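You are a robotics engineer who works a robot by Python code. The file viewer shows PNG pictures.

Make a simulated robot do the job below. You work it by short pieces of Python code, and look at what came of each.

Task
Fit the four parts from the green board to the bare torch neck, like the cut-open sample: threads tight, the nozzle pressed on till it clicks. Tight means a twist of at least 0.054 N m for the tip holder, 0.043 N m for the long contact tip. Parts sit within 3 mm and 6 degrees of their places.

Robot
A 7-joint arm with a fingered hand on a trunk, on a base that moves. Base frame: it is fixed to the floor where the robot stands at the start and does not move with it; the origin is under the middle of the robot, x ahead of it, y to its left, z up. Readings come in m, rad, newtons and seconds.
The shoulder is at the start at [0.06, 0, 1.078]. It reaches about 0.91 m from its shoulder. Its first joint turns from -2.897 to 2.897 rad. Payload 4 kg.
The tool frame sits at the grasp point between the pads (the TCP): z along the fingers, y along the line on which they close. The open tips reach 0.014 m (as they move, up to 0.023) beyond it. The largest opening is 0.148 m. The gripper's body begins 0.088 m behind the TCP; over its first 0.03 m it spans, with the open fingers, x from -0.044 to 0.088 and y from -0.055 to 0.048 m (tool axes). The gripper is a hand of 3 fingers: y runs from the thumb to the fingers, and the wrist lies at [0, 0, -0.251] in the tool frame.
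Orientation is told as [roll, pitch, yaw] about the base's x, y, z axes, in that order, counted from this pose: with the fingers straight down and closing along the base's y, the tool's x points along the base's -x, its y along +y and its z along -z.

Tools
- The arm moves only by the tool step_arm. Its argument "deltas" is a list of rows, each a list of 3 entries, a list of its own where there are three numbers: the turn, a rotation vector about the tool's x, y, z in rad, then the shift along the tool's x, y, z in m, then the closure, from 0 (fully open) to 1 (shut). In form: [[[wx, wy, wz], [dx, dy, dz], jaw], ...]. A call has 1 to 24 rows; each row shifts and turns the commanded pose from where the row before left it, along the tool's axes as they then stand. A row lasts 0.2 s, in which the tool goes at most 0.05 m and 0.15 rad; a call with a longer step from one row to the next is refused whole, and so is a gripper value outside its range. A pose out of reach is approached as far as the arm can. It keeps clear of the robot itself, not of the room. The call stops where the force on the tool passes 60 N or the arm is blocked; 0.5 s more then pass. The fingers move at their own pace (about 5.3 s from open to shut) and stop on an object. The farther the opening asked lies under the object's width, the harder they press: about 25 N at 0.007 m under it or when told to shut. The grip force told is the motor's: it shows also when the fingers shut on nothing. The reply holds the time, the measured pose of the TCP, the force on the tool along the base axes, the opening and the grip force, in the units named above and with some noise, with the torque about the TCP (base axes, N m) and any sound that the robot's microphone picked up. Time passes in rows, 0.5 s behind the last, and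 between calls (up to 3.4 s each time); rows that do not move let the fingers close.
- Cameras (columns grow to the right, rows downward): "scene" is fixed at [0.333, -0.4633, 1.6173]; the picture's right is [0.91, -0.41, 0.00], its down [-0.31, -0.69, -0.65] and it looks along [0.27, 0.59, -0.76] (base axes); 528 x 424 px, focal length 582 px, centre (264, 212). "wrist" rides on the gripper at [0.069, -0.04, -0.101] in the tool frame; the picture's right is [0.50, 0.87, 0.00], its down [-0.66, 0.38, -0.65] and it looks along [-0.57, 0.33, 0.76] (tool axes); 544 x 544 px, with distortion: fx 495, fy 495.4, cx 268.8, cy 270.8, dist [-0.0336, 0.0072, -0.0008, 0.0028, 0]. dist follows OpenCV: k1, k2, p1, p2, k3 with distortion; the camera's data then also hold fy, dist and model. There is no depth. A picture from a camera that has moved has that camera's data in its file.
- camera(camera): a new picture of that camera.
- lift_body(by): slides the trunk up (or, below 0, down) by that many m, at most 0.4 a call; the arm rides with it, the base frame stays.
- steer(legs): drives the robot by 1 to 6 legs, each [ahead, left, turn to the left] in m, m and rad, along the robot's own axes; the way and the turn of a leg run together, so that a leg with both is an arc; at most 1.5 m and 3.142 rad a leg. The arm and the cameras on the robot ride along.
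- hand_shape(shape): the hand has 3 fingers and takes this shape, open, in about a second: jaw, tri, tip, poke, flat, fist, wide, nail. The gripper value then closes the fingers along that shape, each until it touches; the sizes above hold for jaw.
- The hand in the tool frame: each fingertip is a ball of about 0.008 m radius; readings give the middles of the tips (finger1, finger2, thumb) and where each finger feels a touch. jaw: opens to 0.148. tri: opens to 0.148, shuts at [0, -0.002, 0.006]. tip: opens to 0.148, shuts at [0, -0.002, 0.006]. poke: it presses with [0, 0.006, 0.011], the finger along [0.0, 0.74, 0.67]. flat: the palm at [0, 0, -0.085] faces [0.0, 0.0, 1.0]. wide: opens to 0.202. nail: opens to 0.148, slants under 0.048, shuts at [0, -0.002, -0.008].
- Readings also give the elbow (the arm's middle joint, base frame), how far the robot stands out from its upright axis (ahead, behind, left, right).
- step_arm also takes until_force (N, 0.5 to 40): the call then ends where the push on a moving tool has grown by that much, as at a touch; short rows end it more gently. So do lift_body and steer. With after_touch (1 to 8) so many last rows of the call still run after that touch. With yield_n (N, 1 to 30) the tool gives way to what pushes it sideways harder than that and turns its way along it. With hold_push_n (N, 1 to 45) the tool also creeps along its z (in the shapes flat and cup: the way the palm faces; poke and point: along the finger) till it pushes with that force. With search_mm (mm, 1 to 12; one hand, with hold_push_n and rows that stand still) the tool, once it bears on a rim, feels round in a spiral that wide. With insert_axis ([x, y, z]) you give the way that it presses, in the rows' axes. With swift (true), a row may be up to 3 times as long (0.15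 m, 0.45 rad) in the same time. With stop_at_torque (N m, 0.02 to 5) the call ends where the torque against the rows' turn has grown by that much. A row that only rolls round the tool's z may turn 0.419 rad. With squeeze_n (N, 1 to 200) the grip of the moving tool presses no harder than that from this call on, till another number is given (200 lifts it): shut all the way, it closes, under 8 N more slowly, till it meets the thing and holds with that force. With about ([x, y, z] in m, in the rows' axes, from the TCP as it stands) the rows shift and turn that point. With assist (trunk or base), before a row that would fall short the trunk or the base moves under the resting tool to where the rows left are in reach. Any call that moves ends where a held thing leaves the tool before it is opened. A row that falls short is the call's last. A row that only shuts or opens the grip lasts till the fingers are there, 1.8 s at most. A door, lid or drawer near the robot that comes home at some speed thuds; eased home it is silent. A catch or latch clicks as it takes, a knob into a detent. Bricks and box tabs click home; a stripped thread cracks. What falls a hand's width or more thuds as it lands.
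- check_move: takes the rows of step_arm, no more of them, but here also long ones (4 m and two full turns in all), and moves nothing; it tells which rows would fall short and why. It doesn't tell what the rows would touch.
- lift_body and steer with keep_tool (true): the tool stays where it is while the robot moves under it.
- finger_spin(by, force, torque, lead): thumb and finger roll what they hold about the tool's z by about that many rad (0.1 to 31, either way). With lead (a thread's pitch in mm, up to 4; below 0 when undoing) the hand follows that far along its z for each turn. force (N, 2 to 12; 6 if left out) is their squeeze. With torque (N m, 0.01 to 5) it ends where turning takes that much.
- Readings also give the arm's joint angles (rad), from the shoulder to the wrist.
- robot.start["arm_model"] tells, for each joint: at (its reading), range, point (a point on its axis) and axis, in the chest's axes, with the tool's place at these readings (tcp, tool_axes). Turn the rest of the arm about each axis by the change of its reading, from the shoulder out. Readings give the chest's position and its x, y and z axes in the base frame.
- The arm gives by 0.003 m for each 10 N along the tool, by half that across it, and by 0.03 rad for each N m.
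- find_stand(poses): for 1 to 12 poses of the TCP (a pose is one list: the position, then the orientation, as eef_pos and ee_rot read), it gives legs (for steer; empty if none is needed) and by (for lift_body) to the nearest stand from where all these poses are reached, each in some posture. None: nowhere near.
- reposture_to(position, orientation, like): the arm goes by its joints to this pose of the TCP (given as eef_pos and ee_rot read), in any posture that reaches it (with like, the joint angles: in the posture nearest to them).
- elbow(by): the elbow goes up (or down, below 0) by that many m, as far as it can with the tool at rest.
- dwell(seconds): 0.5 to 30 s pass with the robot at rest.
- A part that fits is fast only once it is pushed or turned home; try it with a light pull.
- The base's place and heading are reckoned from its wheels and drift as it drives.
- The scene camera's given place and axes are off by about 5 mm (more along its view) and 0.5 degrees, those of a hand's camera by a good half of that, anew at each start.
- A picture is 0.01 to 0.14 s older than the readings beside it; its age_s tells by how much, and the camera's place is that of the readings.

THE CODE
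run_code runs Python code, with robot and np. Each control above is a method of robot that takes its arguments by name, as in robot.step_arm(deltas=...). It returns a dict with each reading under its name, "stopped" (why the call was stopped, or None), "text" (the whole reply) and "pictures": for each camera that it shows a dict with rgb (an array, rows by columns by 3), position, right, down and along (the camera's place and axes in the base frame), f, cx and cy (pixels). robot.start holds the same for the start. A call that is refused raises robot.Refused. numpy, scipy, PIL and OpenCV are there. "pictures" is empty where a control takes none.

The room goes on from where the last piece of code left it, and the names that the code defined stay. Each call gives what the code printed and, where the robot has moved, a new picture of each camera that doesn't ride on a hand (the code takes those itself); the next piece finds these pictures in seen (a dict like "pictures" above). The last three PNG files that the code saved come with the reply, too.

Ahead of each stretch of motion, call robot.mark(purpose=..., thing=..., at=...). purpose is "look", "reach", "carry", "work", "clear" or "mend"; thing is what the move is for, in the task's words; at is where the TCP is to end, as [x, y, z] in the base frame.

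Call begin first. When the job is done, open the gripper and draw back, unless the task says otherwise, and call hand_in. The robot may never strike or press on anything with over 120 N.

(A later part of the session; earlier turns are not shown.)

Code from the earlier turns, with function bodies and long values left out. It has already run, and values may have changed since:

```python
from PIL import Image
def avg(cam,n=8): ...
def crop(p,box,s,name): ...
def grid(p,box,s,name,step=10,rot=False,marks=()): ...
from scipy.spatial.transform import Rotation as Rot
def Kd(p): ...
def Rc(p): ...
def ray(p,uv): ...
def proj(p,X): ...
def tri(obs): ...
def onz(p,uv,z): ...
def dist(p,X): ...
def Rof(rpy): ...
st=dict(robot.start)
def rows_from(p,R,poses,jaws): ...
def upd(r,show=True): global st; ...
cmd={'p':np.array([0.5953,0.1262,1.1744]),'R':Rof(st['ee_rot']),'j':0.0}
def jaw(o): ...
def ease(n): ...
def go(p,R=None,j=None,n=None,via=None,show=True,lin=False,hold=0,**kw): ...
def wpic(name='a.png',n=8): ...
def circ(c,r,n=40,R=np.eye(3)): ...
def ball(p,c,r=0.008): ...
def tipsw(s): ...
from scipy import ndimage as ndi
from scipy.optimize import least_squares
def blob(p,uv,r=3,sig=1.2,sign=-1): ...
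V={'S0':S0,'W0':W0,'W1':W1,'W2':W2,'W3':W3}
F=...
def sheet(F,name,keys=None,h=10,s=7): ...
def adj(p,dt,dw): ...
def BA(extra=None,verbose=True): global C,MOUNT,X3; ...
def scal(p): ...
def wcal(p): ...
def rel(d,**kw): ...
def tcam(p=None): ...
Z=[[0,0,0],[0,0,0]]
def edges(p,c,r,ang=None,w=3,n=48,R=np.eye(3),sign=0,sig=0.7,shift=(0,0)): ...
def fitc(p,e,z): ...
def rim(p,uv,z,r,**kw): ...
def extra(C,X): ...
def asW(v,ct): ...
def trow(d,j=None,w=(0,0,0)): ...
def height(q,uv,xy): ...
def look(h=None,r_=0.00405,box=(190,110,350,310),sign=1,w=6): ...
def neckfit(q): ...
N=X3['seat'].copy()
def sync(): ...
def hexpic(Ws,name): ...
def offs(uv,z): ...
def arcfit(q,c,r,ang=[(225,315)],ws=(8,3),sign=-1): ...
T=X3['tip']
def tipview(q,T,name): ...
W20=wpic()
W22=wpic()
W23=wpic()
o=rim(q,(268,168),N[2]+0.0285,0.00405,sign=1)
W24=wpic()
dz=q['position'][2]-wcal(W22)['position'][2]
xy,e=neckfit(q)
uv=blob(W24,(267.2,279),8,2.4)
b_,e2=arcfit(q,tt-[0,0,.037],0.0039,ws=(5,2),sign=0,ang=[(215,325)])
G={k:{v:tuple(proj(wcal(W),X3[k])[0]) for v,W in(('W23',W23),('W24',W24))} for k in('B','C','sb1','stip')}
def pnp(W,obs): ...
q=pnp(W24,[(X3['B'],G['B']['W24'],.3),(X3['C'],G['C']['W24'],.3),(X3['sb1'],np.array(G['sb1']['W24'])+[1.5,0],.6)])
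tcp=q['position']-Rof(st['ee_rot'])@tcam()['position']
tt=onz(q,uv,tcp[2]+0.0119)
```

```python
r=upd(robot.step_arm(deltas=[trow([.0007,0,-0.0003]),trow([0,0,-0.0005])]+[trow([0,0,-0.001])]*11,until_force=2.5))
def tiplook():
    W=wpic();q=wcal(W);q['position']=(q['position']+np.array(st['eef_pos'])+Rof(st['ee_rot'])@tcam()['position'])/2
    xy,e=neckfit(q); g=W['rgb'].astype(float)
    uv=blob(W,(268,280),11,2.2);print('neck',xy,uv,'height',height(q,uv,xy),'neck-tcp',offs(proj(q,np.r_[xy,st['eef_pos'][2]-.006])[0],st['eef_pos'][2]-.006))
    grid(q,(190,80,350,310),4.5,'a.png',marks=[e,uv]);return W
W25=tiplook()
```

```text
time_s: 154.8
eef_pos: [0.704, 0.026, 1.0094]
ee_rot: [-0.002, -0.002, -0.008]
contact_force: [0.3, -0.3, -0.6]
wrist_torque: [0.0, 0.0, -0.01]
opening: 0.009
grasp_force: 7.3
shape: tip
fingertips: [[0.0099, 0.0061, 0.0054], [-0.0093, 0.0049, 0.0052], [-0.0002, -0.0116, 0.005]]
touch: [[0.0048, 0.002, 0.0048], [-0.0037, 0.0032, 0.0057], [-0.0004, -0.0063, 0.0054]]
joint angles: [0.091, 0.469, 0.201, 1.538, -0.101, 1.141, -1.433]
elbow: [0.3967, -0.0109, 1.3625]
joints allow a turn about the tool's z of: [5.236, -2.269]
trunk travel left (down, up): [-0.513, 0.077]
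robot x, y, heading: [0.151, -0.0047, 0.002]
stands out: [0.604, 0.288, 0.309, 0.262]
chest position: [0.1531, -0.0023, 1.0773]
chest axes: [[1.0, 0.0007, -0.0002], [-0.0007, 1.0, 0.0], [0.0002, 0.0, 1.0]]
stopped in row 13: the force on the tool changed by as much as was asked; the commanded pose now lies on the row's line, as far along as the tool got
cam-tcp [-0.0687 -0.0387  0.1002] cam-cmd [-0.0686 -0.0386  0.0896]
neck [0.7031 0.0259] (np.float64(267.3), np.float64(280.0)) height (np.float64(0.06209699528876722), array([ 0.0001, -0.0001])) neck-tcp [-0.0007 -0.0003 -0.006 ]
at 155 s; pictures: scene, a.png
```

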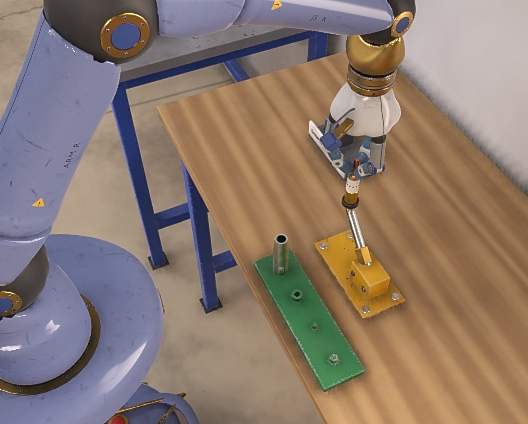

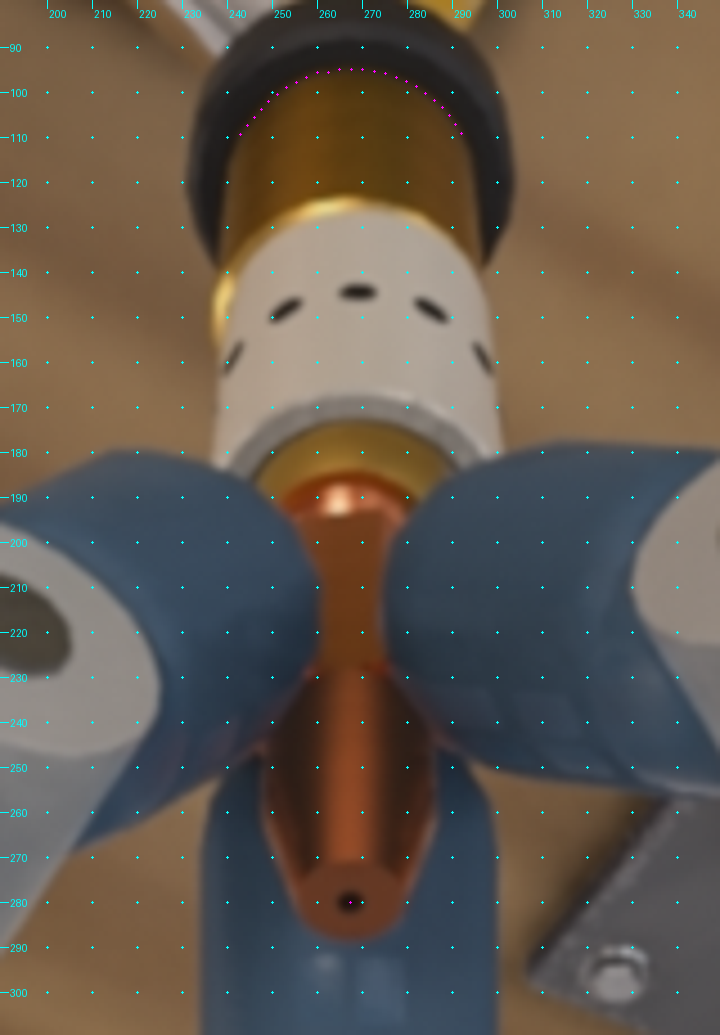

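```python
robot.mark(purpose='work',thing='contact tip',at=[0.7037,0.0258,1.006])
r=upd(robot.finger_spin(by=18.8,force=7,torque=0.06,lead=1.0)); print(r['stopped'])
W26=tiplook()
```

```text
time_s: 206.5
eef_pos: [0.7036, 0.0252, 1.0054]
ee_rot: [-0.007, -0.008, -3.107]
contact_force: [-0.7, 0.5, -0.2]
mean force: [-0.33, -0.01, -0.22]
wrist_torque: [-0.03, -0.03, -0.01]
opening: 0.0157
grasp_force: 0.1
shape: tip
fingertips: [[0.0138, 0.0078, 0.0057], [-0.0134, 0.0072, 0.0061], [-0.0001, -0.0163, 0.0062]]
joint angles: [-0.347, 0.504, -0.417, 1.538, 0.223, 1.157, 1.421]
elbow: [0.3972, 0.0503, 1.3566]
trunk travel left (down, up): [-0.513, 0.077]
robot x, y, heading: [0.151, -0.0047, 0.002]
stands out: [0.646, 0.288, 0.309, 0.262]
chest position: [0.153, -0.0022, 1.0773]
chest axes: [[1.0, 0.0007, -0.0001], [-0.0007, 1.0, -0.0001], [0.0001, 0.0001, 1.0]]
fingers rolled: 18.797
strokes: 7
None
cam-tcp [0.0672 0.0414 0.1004] cam-cmd [0.0669 0.0407 0.0858]
neck [0.7034 0.0245] (np.float64(269.5), np.float64(285.2)) height (np.float64(0.05889933291190863), array([-0.0001,  0.0002])) neck-tcp [ 0.0002 -0.0007 -0.006 ]
at 207 s; pictures: scene, a.png
```

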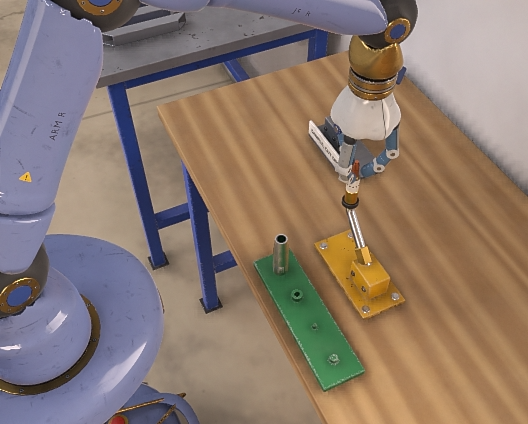

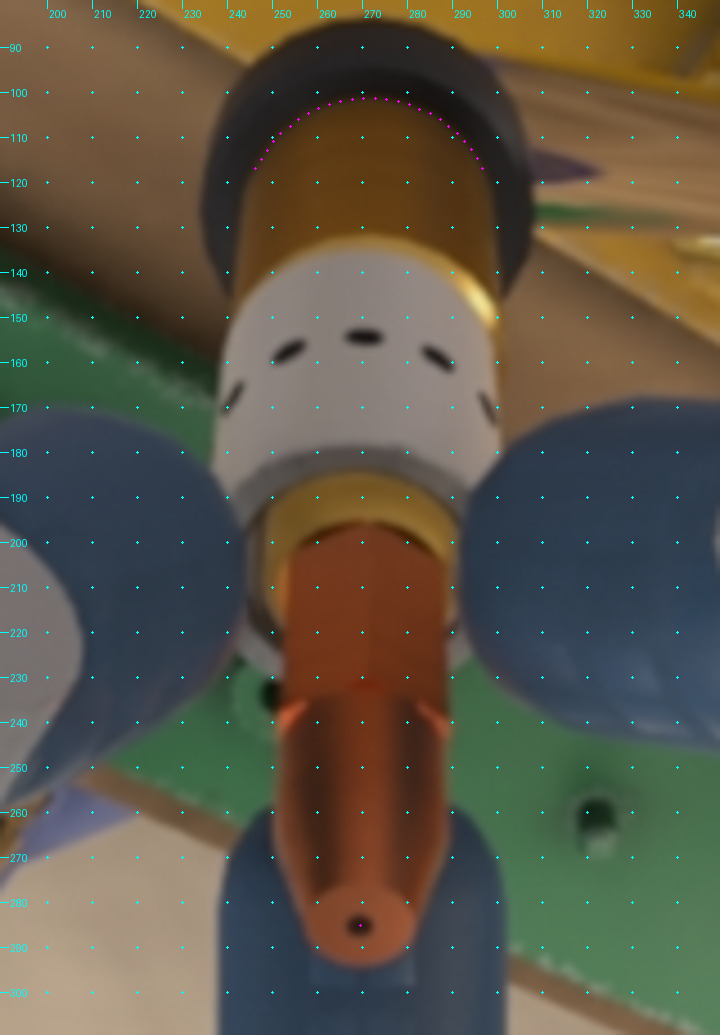

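```python
sync()
jo=jaw(0.02)
Rn=Rof([0,0,-3.107+0.1]); w=Rot.from_matrix(cmd['R'].T@Rn).as_rotvec()
prof=np.diff(np.r_[0,ease(14)])*(3.665-0.1)
rows=[trow([0.0001,0,0.0003],j=jo,w=w.tolist())]+[[[0,0,-float(a)],[0,0,0],jo] for a in prof]+[Z+[jo]]
print(robot.check_move(deltas=rows)['text'])
upd(robot.step_arm(deltas=rows,squeeze_n=12))
W27=tiplook()
```

```text
every row is in reach
fingertips at the last pose, as now bent (base frame): [[0.688, 0.025, 1.0], [0.711, 0.039, 1.0], [0.712, 0.012, 1.0]]
time_s: 210.0
eef_pos: [0.7047, 0.0235, 1.0061]
ee_rot: [0.001, -0.001, 0.556]
contact_force: [-0.5, -0.3, 0.0]
wrist_torque: [-0.01, 0.0, 0.0]
opening: 0.0198
grasp_force: 0.1
shape: tip
fingertips: [[0.0165, 0.0101, 0.0054], [-0.0152, 0.0094, 0.0061], [-0.0003, -0.0178, 0.0068]]
joint angles: [0.185, 0.487, 0.326, 1.541, -0.164, 1.141, -1.951]
elbow: [0.4014, -0.026, 1.3581]
joints allow a turn about the tool's z of: [5.76, -1.745]
trunk travel left (down, up): [-0.513, 0.077]
robot x, y, heading: [0.151, -0.0047, 0.002]
stands out: [0.601, 0.288, 0.309, 0.262]
chest position: [0.153, -0.0023, 1.0773]
chest axes: [[1.0, 0.0007, -0.0001], [-0.0007, 1.0, 0.0], [0.0001, 0.0, 1.0]]
cam-tcp [-0.0369 -0.0677  0.1004] cam-cmd [-0.0358 -0.0694  0.1011]
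neck [0.7042 0.026 ] (np.float64(270.7), np.float64(284.9)) height (np.float64(0.05881243770075273), array([ 0.0002, -0.0001])) neck-tcp [-0.0003  0.0011 -0.006 ]
at 210 s; pictures: scene, a.png
```

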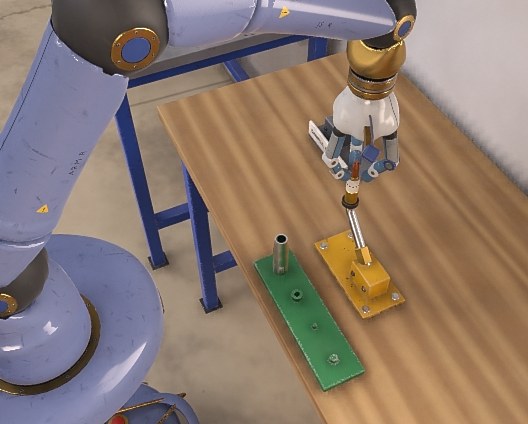

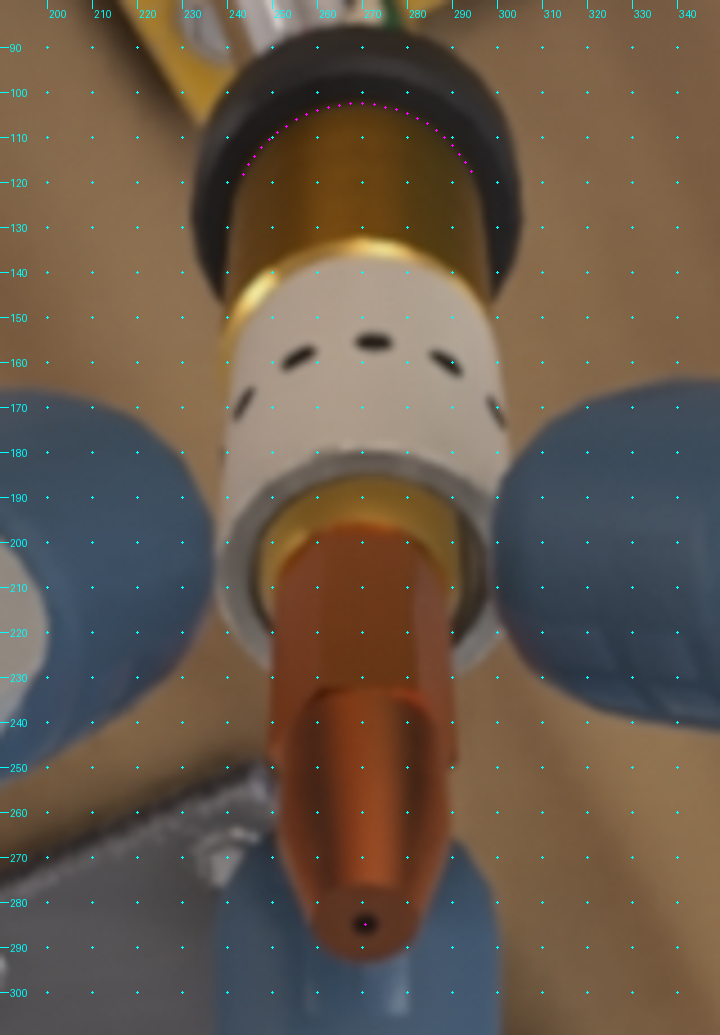

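```python
cmd['R']=Rof(st['ee_rot']);cmd['j']=1.0
upd(robot.step_arm(deltas=[trow([-0.0003,0.0008,0])]+[Z+[1.0]]*3,squeeze_n=12),False);print({k:st.get(k) for k in('eef_pos','mean force','wrist_torque','grasp_force','touch')})
rows=[[[0,0,a],[0,0,a*0.001/6.283],1.0] for a in [0.08,0.15]+[0.2]*22]
r=upd(robot.step_arm(deltas=rows,stop_at_torque=0.04))
W28=tiplook()
```

```text
{'eef_pos': [0.703, 0.0257, 1.006], 'mean force': [1.05, -0.28, 0.04], 'wrist_torque': [0.0, -0.02, 0.03], 'grasp_force': 11.9, 'touch': [[0.0048, 0.0015, 0.0057], [-0.0036, 0.0022, 0.0063], [0.0003, -0.0062, 0.0057]]}
time_s: 215.6
eef_pos: [0.7045, 0.0271, 1.0063]
ee_rot: [0.0, 0.0, -1.024]
contact_force: [0.9, 0.7, 1.1]
wrist_torque: [-0.01, 0.02, 0.03]
opening: 0.007
grasp_force: 11.5
shape: tip
fingertips: [[0.0059, 0.0047, 0.0043], [-0.0078, 0.0058, 0.0057], [0.0001, -0.0115, 0.0058]]
touch: [[0.002, 0.0025, 0.0037], [-0.0049, 0.002, 0.0048], [-0.0006, -0.0069, 0.0055]]
joint angles: [-0.04, 0.469, 0.023, 1.541, -0.01, 1.129, -0.482]
elbow: [0.3962, 0.0043, 1.3618]
joints allow a turn about the tool's z of: [4.189, -3.316]
trunk travel left (down, up): [-0.513, 0.077]
robot x, y, heading: [0.151, -0.0048, 0.002]
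stands out: [0.605, 0.288, 0.309, 0.262]
chest position: [0.1531, -0.0022, 1.0773]
chest axes: [[1.0, 0.0006, -0.0002], [-0.0006, 1.0, -0.0001], [0.0002, 0.0001, 1.0]]
stopped in row 10: the torque grew by the amount asked; the commanded pose is now the measured one
cam-tcp [-0.07    0.0392  0.0999] cam-cmd [-0.0691  0.0411  0.1008]
neck [0.7043 0.026 ] (np.float64(257.9), np.float64(284.6)) height (np.float64(0.05866957882547241), array([-0.0002, -0.0003])) neck-tcp [-0.0001 -0.0023 -0.006 ]
at 216 s; pictures: scene, a.png
```

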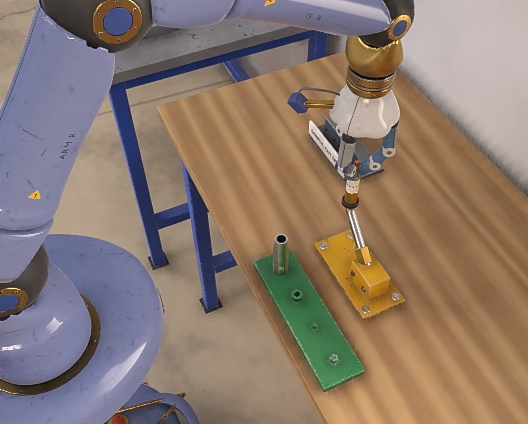

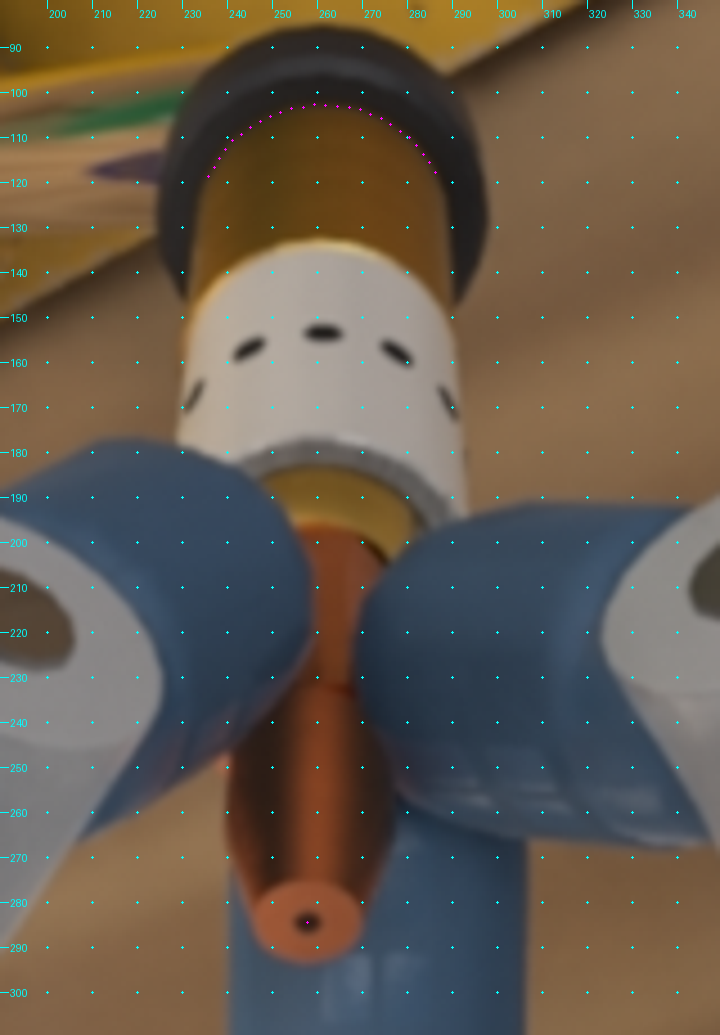

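```python
sync()
def turn(n,a,shift=(0,0,0),ns=3,**kw):
    R=cmd['R'];rows=[]
    for i in range(n):
        d=R.T@np.array(shift)/ns if i<ns else np.zeros(3)
        rows.append([[0,0,a],d.tolist(),1.0]);R=R@Rot.from_rotvec([0,0,a]).as_matrix()
    r=upd(robot.step_arm(deltas=rows,**kw));sync();return r
def twist(n=7):
    ts=[st['wrist_torque']];fs=[]
    for i in range(n):
        r=upd(robot.dwell(seconds=0.5),False);ts.append(r['wrist_torque']);fs.append(r['mean force'] if 'mean force' in r else r['contact_force'])
    print('tz',np.array(ts)[:,2],'mean',np.mean(ts,0),'force',np.mean(fs,0))
turn(24,0.04,(0,-0.0015,0),stop_at_torque=0.045)
twist()
print(st['text'])
W29=tiplook()
```

```text
time_s: 216.9
eef_pos: [0.706, 0.0271, 1.0062]
ee_rot: [-0.004, -0.001, -1.13]
contact_force: [1.2, 1.1, 0.4]
wrist_torque: [-0.02, -0.02, 0.07]
opening: 0.007
grasp_force: 11.8
shape: tip
fingertips: [[0.0067, 0.0049, 0.0051], [-0.0062, 0.0049, 0.0049], [0.0001, -0.0115, 0.0058]]
touch: [[0.0018, 0.003, 0.0051], [-0.0044, 0.0015, 0.0052], [-0.0001, -0.0075, 0.0064]]
joint angles: [-0.054, 0.473, 0.002, 1.534, -0.002, 1.136, -0.382]
elbow: [0.398, 0.0064, 1.3614]
joints allow a turn about the tool's z of: [4.189, -3.316]
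trunk travel left (down, up): [-0.513, 0.077]
robot x, y, heading: [0.151, -0.0048, 0.002]
stands out: [0.604, 0.288, 0.31, 0.262]
chest position: [0.153, -0.0021, 1.0773]
chest axes: [[1.0, 0.0006, -0.0002], [-0.0006, 1.0, -0.0002], [0.0002, 0.0002, 1.0]]
stopped in row 4: the torque grew by the amount asked; the commanded pose is now the measured one
tz [0.07 0.08 0.1  0.05 0.02 0.08 0.07 0.08] mean [-0.0163  0.0225  0.0688] force [0.9514 0.6457 0.6229]
time_s: 220.5
eef_pos: [0.706, 0.027, 1.0063]
ee_rot: [-0.004, -0.001, -1.13]
contact_force: [-0.4, 0.0, 1.5]
mean force: [1.27, 0.34, 0.33]
wrist_torque: [-0.05, 0.04, 0.08]
opening: 0.0064
grasp_force: 11.9
shape: tip
fingertips: [[0.008, 0.0038, 0.0051], [-0.0062, 0.0049, 0.0049], [0.0001, -0.0115, 0.0058]]
touch: [[0.0032, 0.0008, 0.005], [-0.0036, 0.0021, 0.0052], [-0.0004, -0.0067, 0.006]]
joint angles: [-0.054, 0.473, 0.002, 1.534, -0.002, 1.136, -0.382]
elbow: [0.398, 0.0064, 1.3614]
trunk travel left (down, up): [-0.513, 0.077]
robot x, y, heading: [0.151, -0.0047, 0.002]
stands out: [0.604, 0.288, 0.309, 0.262]
chest position: [0.153, -0.0022, 1.0773]
chest axes: [[1.0, 0.0007, -0.0001], [-0.0007, 1.0, -0.0001], [0.0001, 0.0001, 1.0]]
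cam-tcp [-0.0657  0.0464  0.1001] cam-cmd [-0.0657  0.0463  0.1002]
neck [0.7046 0.0262] (np.float64(258.8), np.float64(282.4)) height (np.float64(0.05862804445857417), array([-0.0001, -0.0001])) neck-tcp [-0.0008 -0.0018 -0.006 ]
at 221 s; pictures: scene, a.png
```

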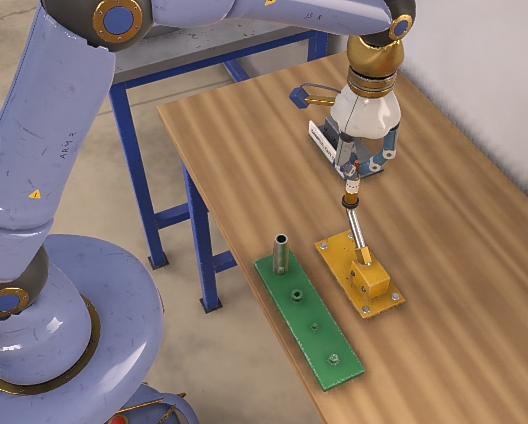

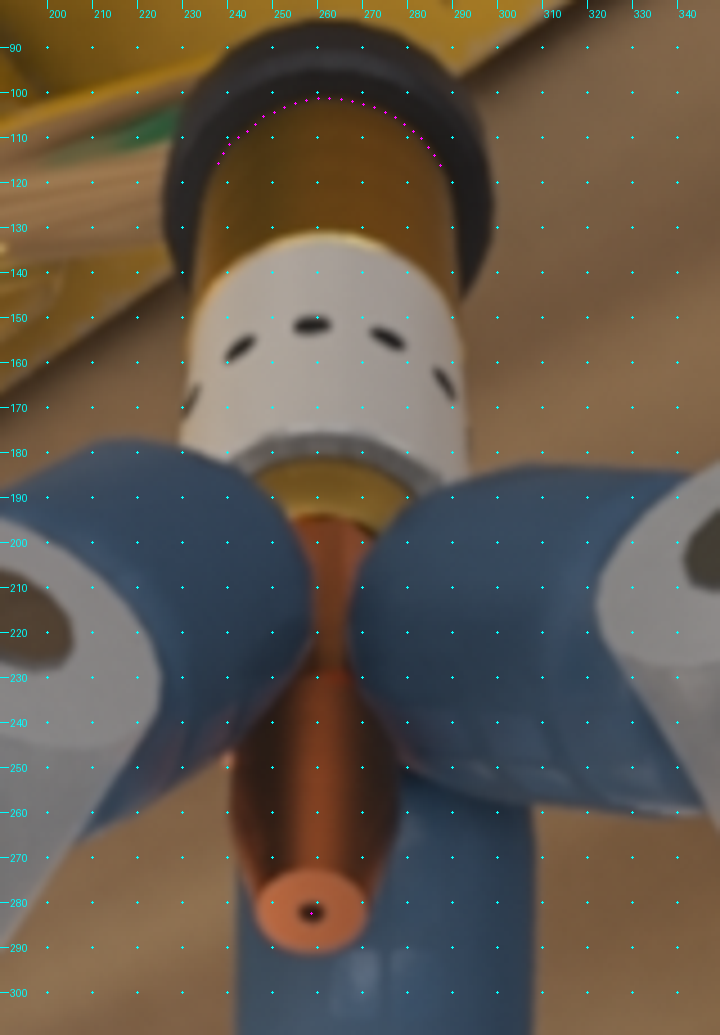

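```python
sync()
robot.mark(purpose='clear',thing='contact tip',at=[0.704,0.026,1.045])
cmd['j']=jaw(0.046)
upd(robot.step_arm(deltas=[Z+[cmd['j']]]),False); print(st['fingertips'],st.get('touch'),st['opening'])
assert not st.get('touch')
W30=tiplook();Image.open('a.png').save('c.png')
NZ=X3['noz'].copy()
q=wcal(W20);o=rim(q,(463,381),NZ[2],0.0078,sign=1,w=5);o=rim(q,o[2],NZ[2],o[1],sign=1,w=2.5);print(o[:4])
print(tri([(q,o[2]),(C['S0'],F['noz']['S0']),(C['W0'],F['noz']['W0'])]))
robot.mark(purpose='reach',thing='nozzle',at=[0.5855,0.0268,0.866])
p=cmd['p']
go([0.5855,0.0268,0.925],R=Rof([0,0,-1.13]),n=14,via=[p+[0,0,0.06],p+[0,0,0.10],[0.5855,0.0268,1.08],[0.5855,0.0268,0.99]],hold=2)
W31=wpic();q=wcal(W31)
o=rim(q,proj(q,NZ)[0],NZ[2],0.0078,sign=1,w=7);o=rim(q,o[2],NZ[2],o[1],sign=1,w=2.5);print(o[:4],offs(o[2],NZ[2]))
```

```text
[[0.027, 0.0149, 0.006], [-0.0262, 0.0163, 0.0064], [-0.0001, -0.0309, 0.0067]] None 0.0433
cam-tcp [-0.0656  0.0466  0.1001] cam-cmd [-0.0657  0.0465  0.1   ]
neck [0.7047 0.0261] (np.float64(259.5), np.float64(283.0)) height (np.float64(0.058717285483709136), array([-0.0001, -0.0001])) neck-tcp [-0.0007 -0.0017 -0.006 ]
(array([0.5859, 0.0281, 0.8967]), np.float64(0.007849019013404908), array([462.4918, 381.5875]), np.float64(0.0035165444344812877))
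(array([0.5853, 0.0269, 0.8973]), array([0.0003, 0.0003, 0.0002]))
time_s: 225.4
eef_pos: [0.5825, 0.0285, 0.924]
ee_rot: [-0.003, 0.001, -1.133]
contact_force: [-0.5, -0.1, 0.4]
mean force: [0.25, -0.44, -0.23]
wrist_torque: [0.0, 0.02, -0.01]
opening: 0.0437
grasp_force: 0.1
shape: tip
fingertips: [[0.027, 0.0149, 0.006], [-0.0262, 0.0163, 0.0064], [-0.0001, -0.0309, 0.0067]]
joint angles: [-0.065, 0.281, 0.012, 2.126, -0.007, 0.737, -0.356]
elbow: [0.3396, 0.0094, 1.3918]
joints allow a turn about the tool's z of: [4.363, -3.665]
trunk travel left (down, up): [-0.513, 0.077]
robot x, y, heading: [0.151, -0.0047, 0.002]
stands out: [0.493, 0.288, 0.309, 0.262]
chest position: [0.153, -0.0022, 1.0773]
chest axes: [[1.0, 0.0007, -0.0001], [-0.0007, 1.0, -0.0001], [0.0001, 0.0001, 1.0]]
cam-tcp [-0.0642  0.0438  0.1014] cam-cmd [-0.0672  0.0455  0.1004]
(array([0.5861, 0.0261, 0.8967]), np.float64(0.007783887118007588), array([270.0206, 198.9277]), np.float64(0.0250530677158153)) [ 0.0025 -0.0009 -0.0273]
at 225 s; pictures: scene, c.png, a.png
```

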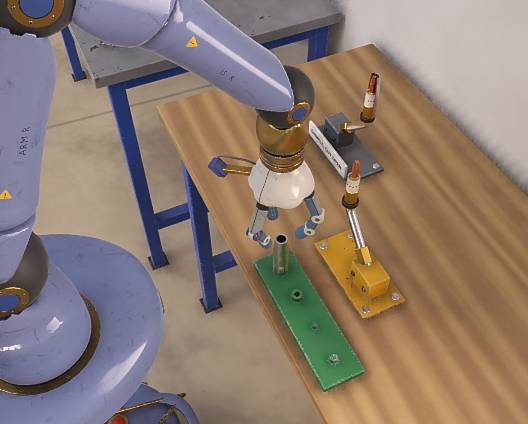

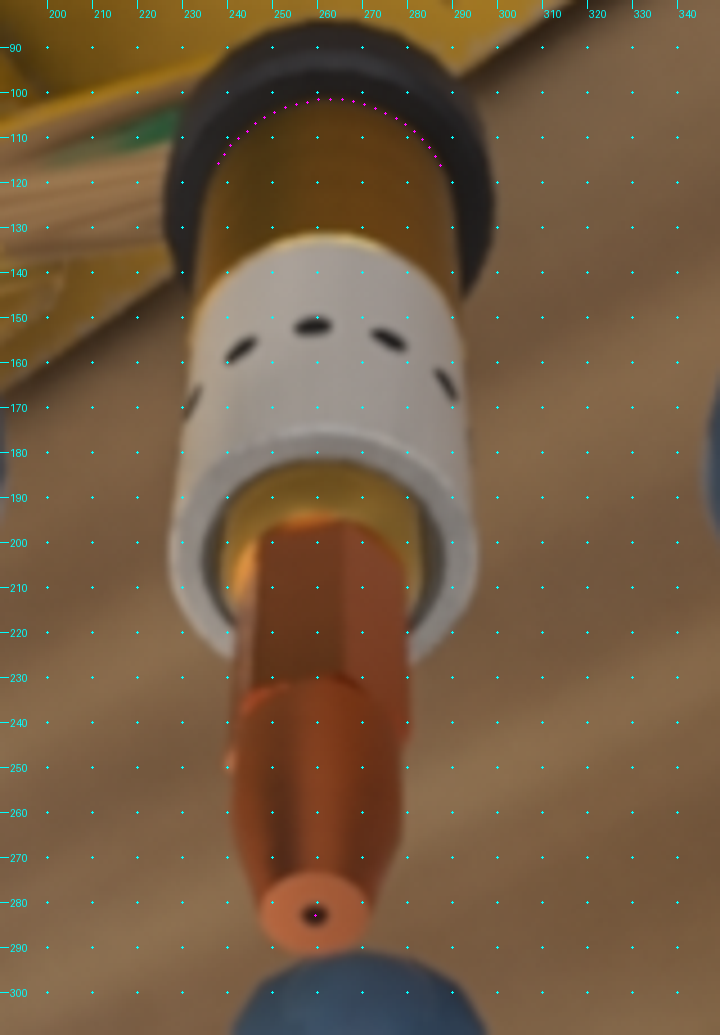

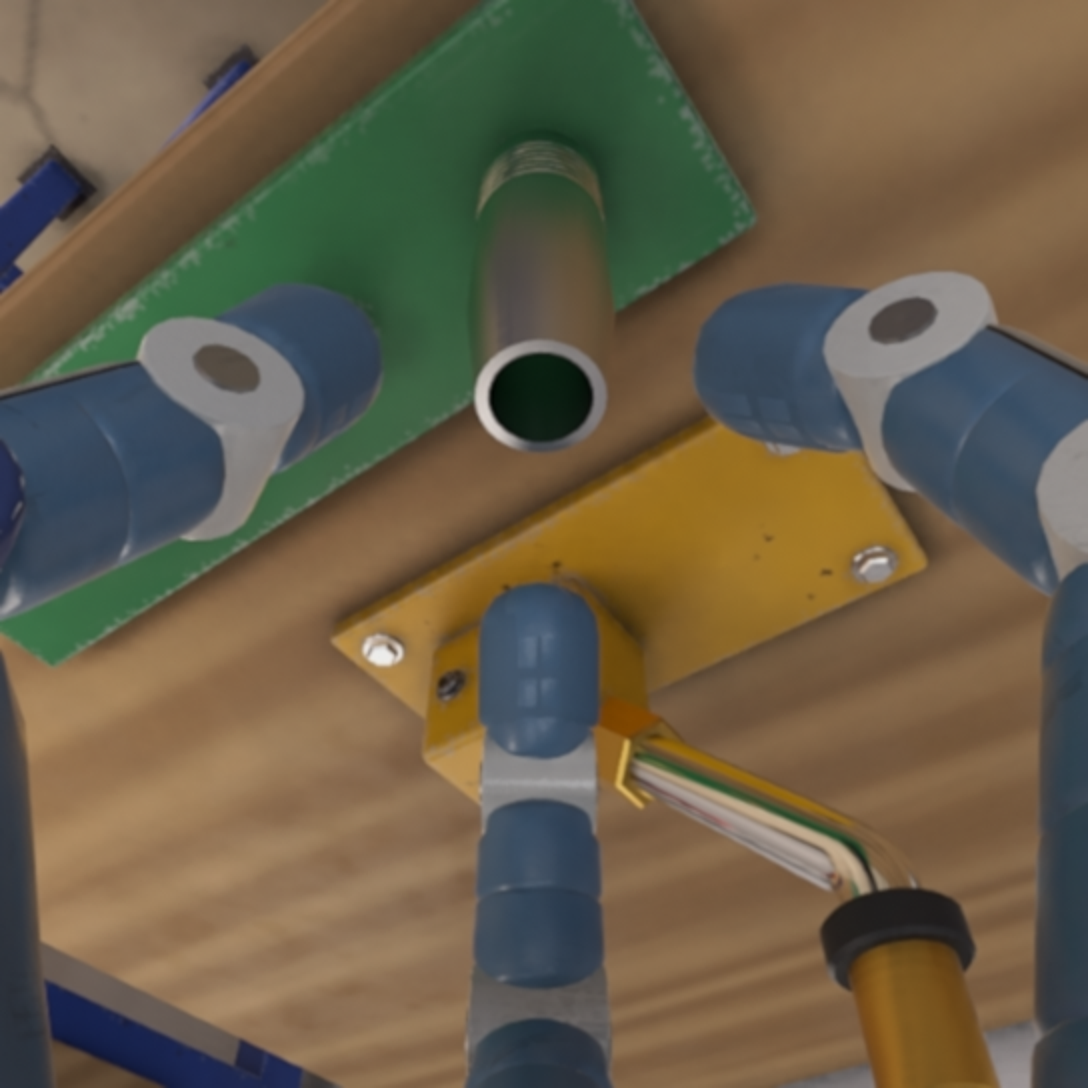

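```python
NZ[2]=0.897
d=np.array([0.0019,-0.0007,0.8655-st['eef_pos'][2]])
rel(d,n=7,via=[cmd['p']+[d[0],d[1],-0.015]],j=jaw(0.039),hold=1,squeeze_n=7)
W32=wpic();q=wcal(W32)
o=rim(q,proj(q,NZ)[0],NZ[2],0.0078,sign=1,w=8);o=rim(q,o[2],NZ[2],o[1],sign=1,w=2.5);print(o[:4],offs(o[2],NZ[2]))
grid(q,(170,90,370,400),3.4,'a.png',marks=[o[4],proj(q,circ(o[0]-[0,0,.084],0.0125))])
```

```text
time_s: 227.2
eef_pos: [0.5851, 0.026, 0.8671]
ee_rot: [-0.003, 0.001, -1.133]
contact_force: [0.1, -0.3, -0.7]
wrist_torque: [-0.02, 0.0, 0.01]
opening: 0.0378
grasp_force: 0.0
shape: tip
fingertips: [[0.024, 0.0138, 0.007], [-0.0248, 0.0139, 0.006], [-0.0005, -0.0266, 0.0072]]
joint angles: [-0.061, 0.419, 0.012, 2.157, -0.01, 0.569, -0.356]
elbow: [0.3815, 0.0096, 1.3695]
joints allow a turn about the tool's z of: [4.363, -3.665]
trunk travel left (down, up): [-0.513, 0.077]
robot x, y, heading: [0.151, -0.0047, 0.002]
stands out: [0.493, 0.288, 0.309, 0.262]
chest position: [0.1529, -0.0023, 1.0773]
chest axes: [[1.0, 0.0007, 0.0], [-0.0007, 1.0, -0.0001], [0.0, 0.0001, 1.0]]
cam-tcp [-0.0645  0.0447  0.0999] cam-cmd [-0.0668  0.0446  0.1005]
(array([0.5853, 0.0262, 0.897 ]), np.float64(0.007758810372657629), array([269.7692, 339.48  ]), np.float64(0.022283622234282874)) [0.0006 0.     0.0299]
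at 227 s; pictures: scene, a.png
```

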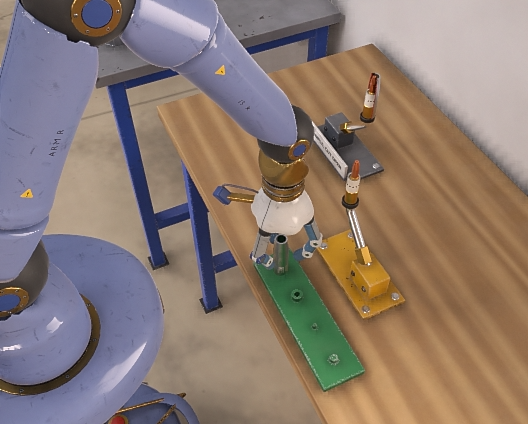

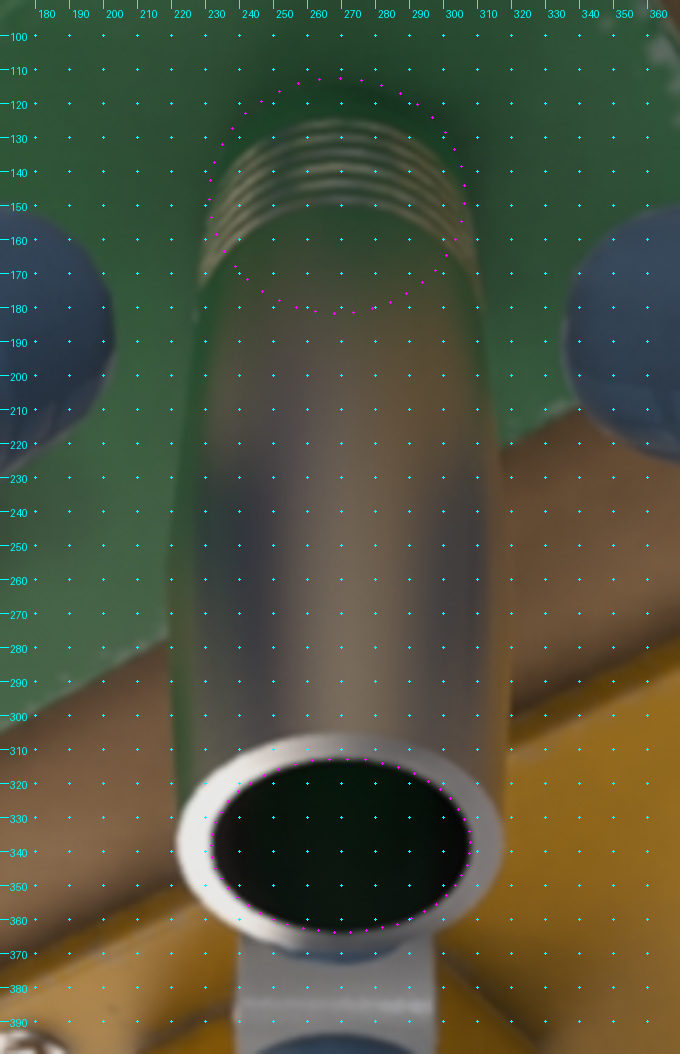

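```python
upd(robot.step_arm(deltas=[Z+[1.0]]*2,squeeze_n=7.8)); cmd['j']=1.0
W33=avg('wrist',6);grid(W33,(170,90,370,400),3.4,'b.png')
assert st['opening']>0.018 and st['grasp_force']>4
robot.mark(purpose='carry',thing='nozzle',at=[0.7037,0.0258,0.99])
p=cmd['p']
go([0.7047,0.0255,1.086],n=18,via=[p+[0,0,0.06],p+[0,0,0.16],p+[0,0,0.27],[0.68,0.0255,1.135]],hold=2)
W34=wpic();q=wcal(W34);dz=q['position'][2]-wcal(W32)['position'][2]
o=rim(q,(269.8,339.5),NZ[2]+dz,0.0078,sign=1,w=10);o=rim(q,o[2],NZ[2]+dz,o[1],sign=1,w=2.5);print(o[:4],offs(o[2],NZ[2]+dz))
grid(q,(200,20,340,200),6,'c.png')
```

```text
time_s: 228.7
eef_pos: [0.5852, 0.026, 0.8669]
ee_rot: [-0.002, 0.001, -1.133]
contact_force: [0.3, 0.1, 0.7]
mean force: [0.0, 0.14, -0.09]
wrist_torque: [0.0, 0.02, -0.01]
opening: 0.0189
grasp_force: 5.2
shape: tip
fingertips: [[0.0168, 0.0092, 0.0056], [-0.015, 0.0102, 0.0054], [0.0003, -0.0167, 0.0064]]
touch: [[0.0117, 0.006, 0.006], [-0.0098, 0.0067, 0.0053], [-0.001, -0.0106, 0.0054]]
joint angles: [-0.061, 0.419, 0.012, 2.157, -0.01, 0.567, -0.356]
elbow: [0.3815, 0.0096, 1.3695]
joints allow a turn about the tool's z of: [4.363, -3.665]
trunk travel left (down, up): [-0.513, 0.077]
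robot x, y, heading: [0.151, -0.0047, 0.002]
stands out: [0.488, 0.288, 0.309, 0.262]
chest position: [0.153, -0.0023, 1.0773]
chest axes: [[1.0, 0.0007, -0.0001], [-0.0007, 1.0, -0.0001], [0.0001, 0.0001, 1.0]]
time_s: 232.8
eef_pos: [0.7043, 0.0252, 1.085]
ee_rot: [-0.003, 0.001, -1.133]
contact_force: [-0.6, -0.6, -0.9]
mean force: [-0.1, 0.1, -1.1]
wrist_torque: [-0.02, 0.03, 0.0]
opening: 0.0194
grasp_force: 7.5
shape: tip
fingertips: [[0.0159, 0.0089, 0.005], [-0.0163, 0.0093, 0.0062], [0.0003, -0.0167, 0.0064]]
touch: [[0.012, 0.0066, 0.005], [-0.0101, 0.007, 0.0057], [-0.0014, -0.0109, 0.0056]]
joint angles: [-0.042, 0.414, 0.014, 1.377, -0.007, 1.354, -0.38]
elbow: [0.3819, 0.0081, 1.373]
joints allow a turn about the tool's z of: [4.014, -2.793]
trunk travel left (down, up): [-0.513, 0.077]
robot x, y, heading: [0.151, -0.0047, 0.002]
stands out: [0.606, 0.288, 0.309, 0.262]
chest position: [0.1531, -0.0023, 1.0773]
chest axes: [[1.0, 0.0007, -0.0002], [-0.0007, 1.0, -0.0001], [0.0002, 0.0001, 1.0]]
cam-tcp [-0.0653  0.0459  0.1017] cam-cmd [-0.0657  0.0456  0.1007]
(array([0.7051, 0.0259, 1.1167]), np.float64(0.007801838661827285), array([271.4028, 344.0851]), np.float64(0.05525777962398426)) [0.0003 0.0007 0.0317]
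at 233 s; pictures: scene, b.png, a.png, c.png
```

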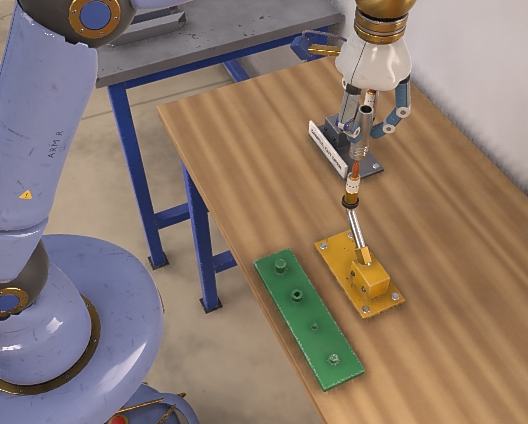

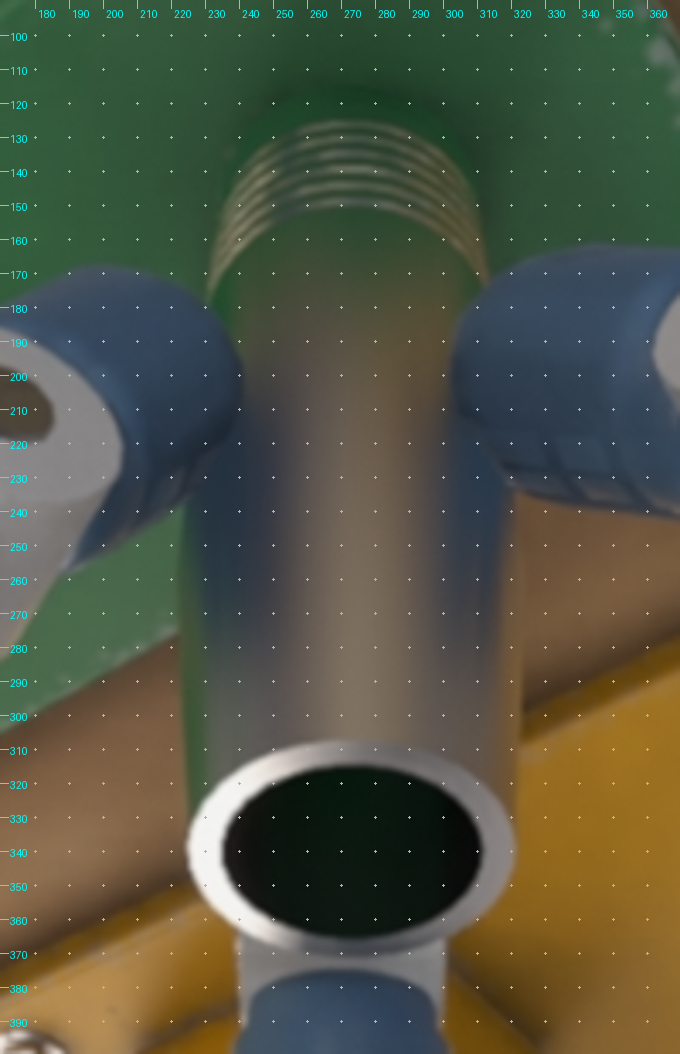

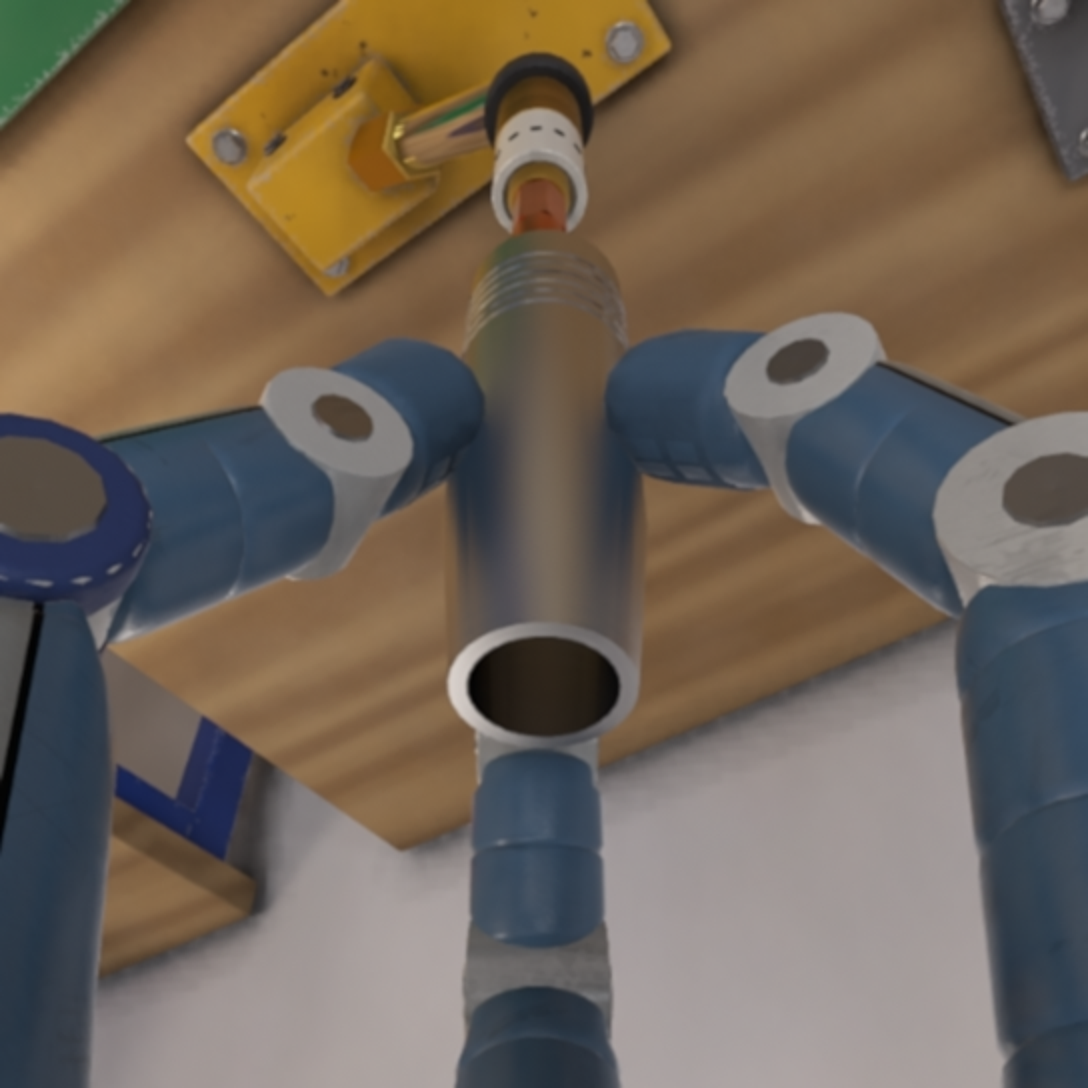

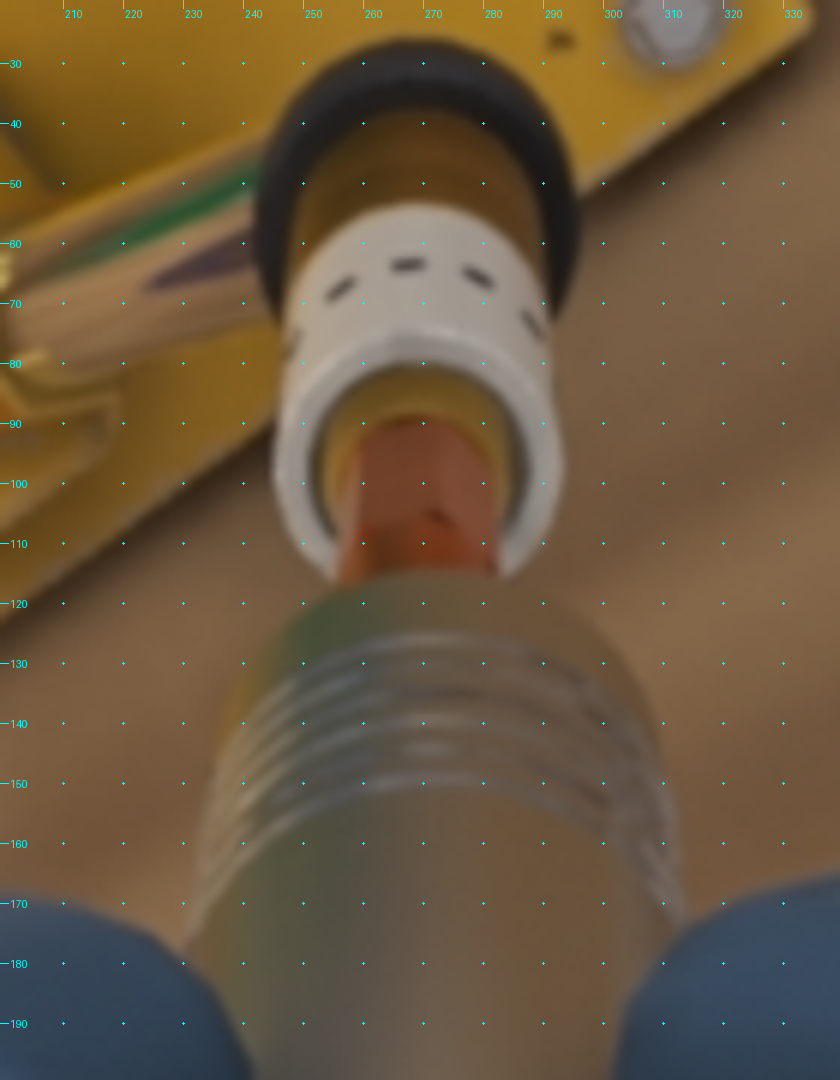

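```python
def bandshift(W,ref=W32):
    def f(W):
        g=W['rgb'].astype(np.float32).sum(2); h=ndi.gaussian_filter(g,0.8)-ndi.gaussian_filter(g,2.0); return h/np.sqrt(ndi.gaussian_filter(h*h,3)+1)
    a=f(ref);b=f(W); Vv,U=np.mgrid[122:172,234:306]; rr=Vv-((U-269.5)/36)**2*15; m=(rr>123)&(rr<151); A=a[Vv[m],U[m]]; best=[]
    for du in np.arange(-10,10.1,.5):
        for dv in np.arange(-10,30.1,.5): best.append((float(A@ndi.map_coordinates(b,[Vv[m]+dv,U[m]+du],order=1))/len(A),du,dv))
    return max(best)
def wq(W):
    q=wcal(W);s=W['st'];q['position']=(q['position']+np.array(s['eef_pos'])+Rof(s['ee_rot'])@tcam()['position'])/2;return q
q32=wq(W32);top32=onz(q32,(269.77,339.48),0.897);uvb=proj(q32,top32-[0,0,0.083])[0]
def nozlook():
    W=wpic();q=wq(W);dz=q['position'][2]-q32['position'][2]
    o=rim(q,(271,343),.897+dz,0.0078,sign=1,w=12);o=rim(q,o[2],.897+dz,o[1],sign=1,w=2.5)
    s=bandshift(W);b=onz(q,uvb+s[1:],.814+dz)
    try: xy,e=neckfit(q)
    except Exception: xy,e=N[:2],[[0,0]]
    print('shift',s,'top',o[0],o[2],'bottom',b,'neck',xy,'err',xy-b[:2])
    grid(q,(200,30,340,210),5.5,'a.png',marks=[e]);return W,xy-b[:2]
_,err=nozlook()
rel([err[0]*.8,err[1]*.8,1.0455-st['eef_pos'][2]],n=6,hold=2,show=False);print(st['eef_pos'],st['mean force'])
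W35,err=nozlook()
S=scal(avg('scene',10));grid(S,(330,130,380,210),13,'c.png',step=5,marks=[proj(S,circ(N+[0,0,z],0.0123)) for z in(0.032,)]+[proj(S,circ(N+[0,0,.115],0.0097))])
```

```text
cam-tcp [-0.0653  0.0459  0.1017] cam-cmd [-0.0657  0.0456  0.1007]
shift (0.3803253173828125, np.float64(3.0), np.float64(1.0)) top [0.7058 0.0251 1.1158] [271.3881 344.0811] bottom [0.7053 0.0262 1.0328] neck [0.7054 0.0254] err [ 0.0001 -0.0009]
[0.7034, 0.022, 1.0464] [0.29, 0.08, -0.9]
cam-tcp [-0.0657  0.0457  0.1005] cam-cmd [-0.0671  0.0429  0.1004]
shift (0.42156207372271826, np.float64(3.0), np.float64(1.0)) top [0.7047 0.0219 1.0766] [271.4043 344.096 ] bottom [0.7042 0.0229 0.9936] neck [0.7036 0.0253] err [-0.0005  0.0024]
at 235 s; pictures: scene, a.png, c.png
```

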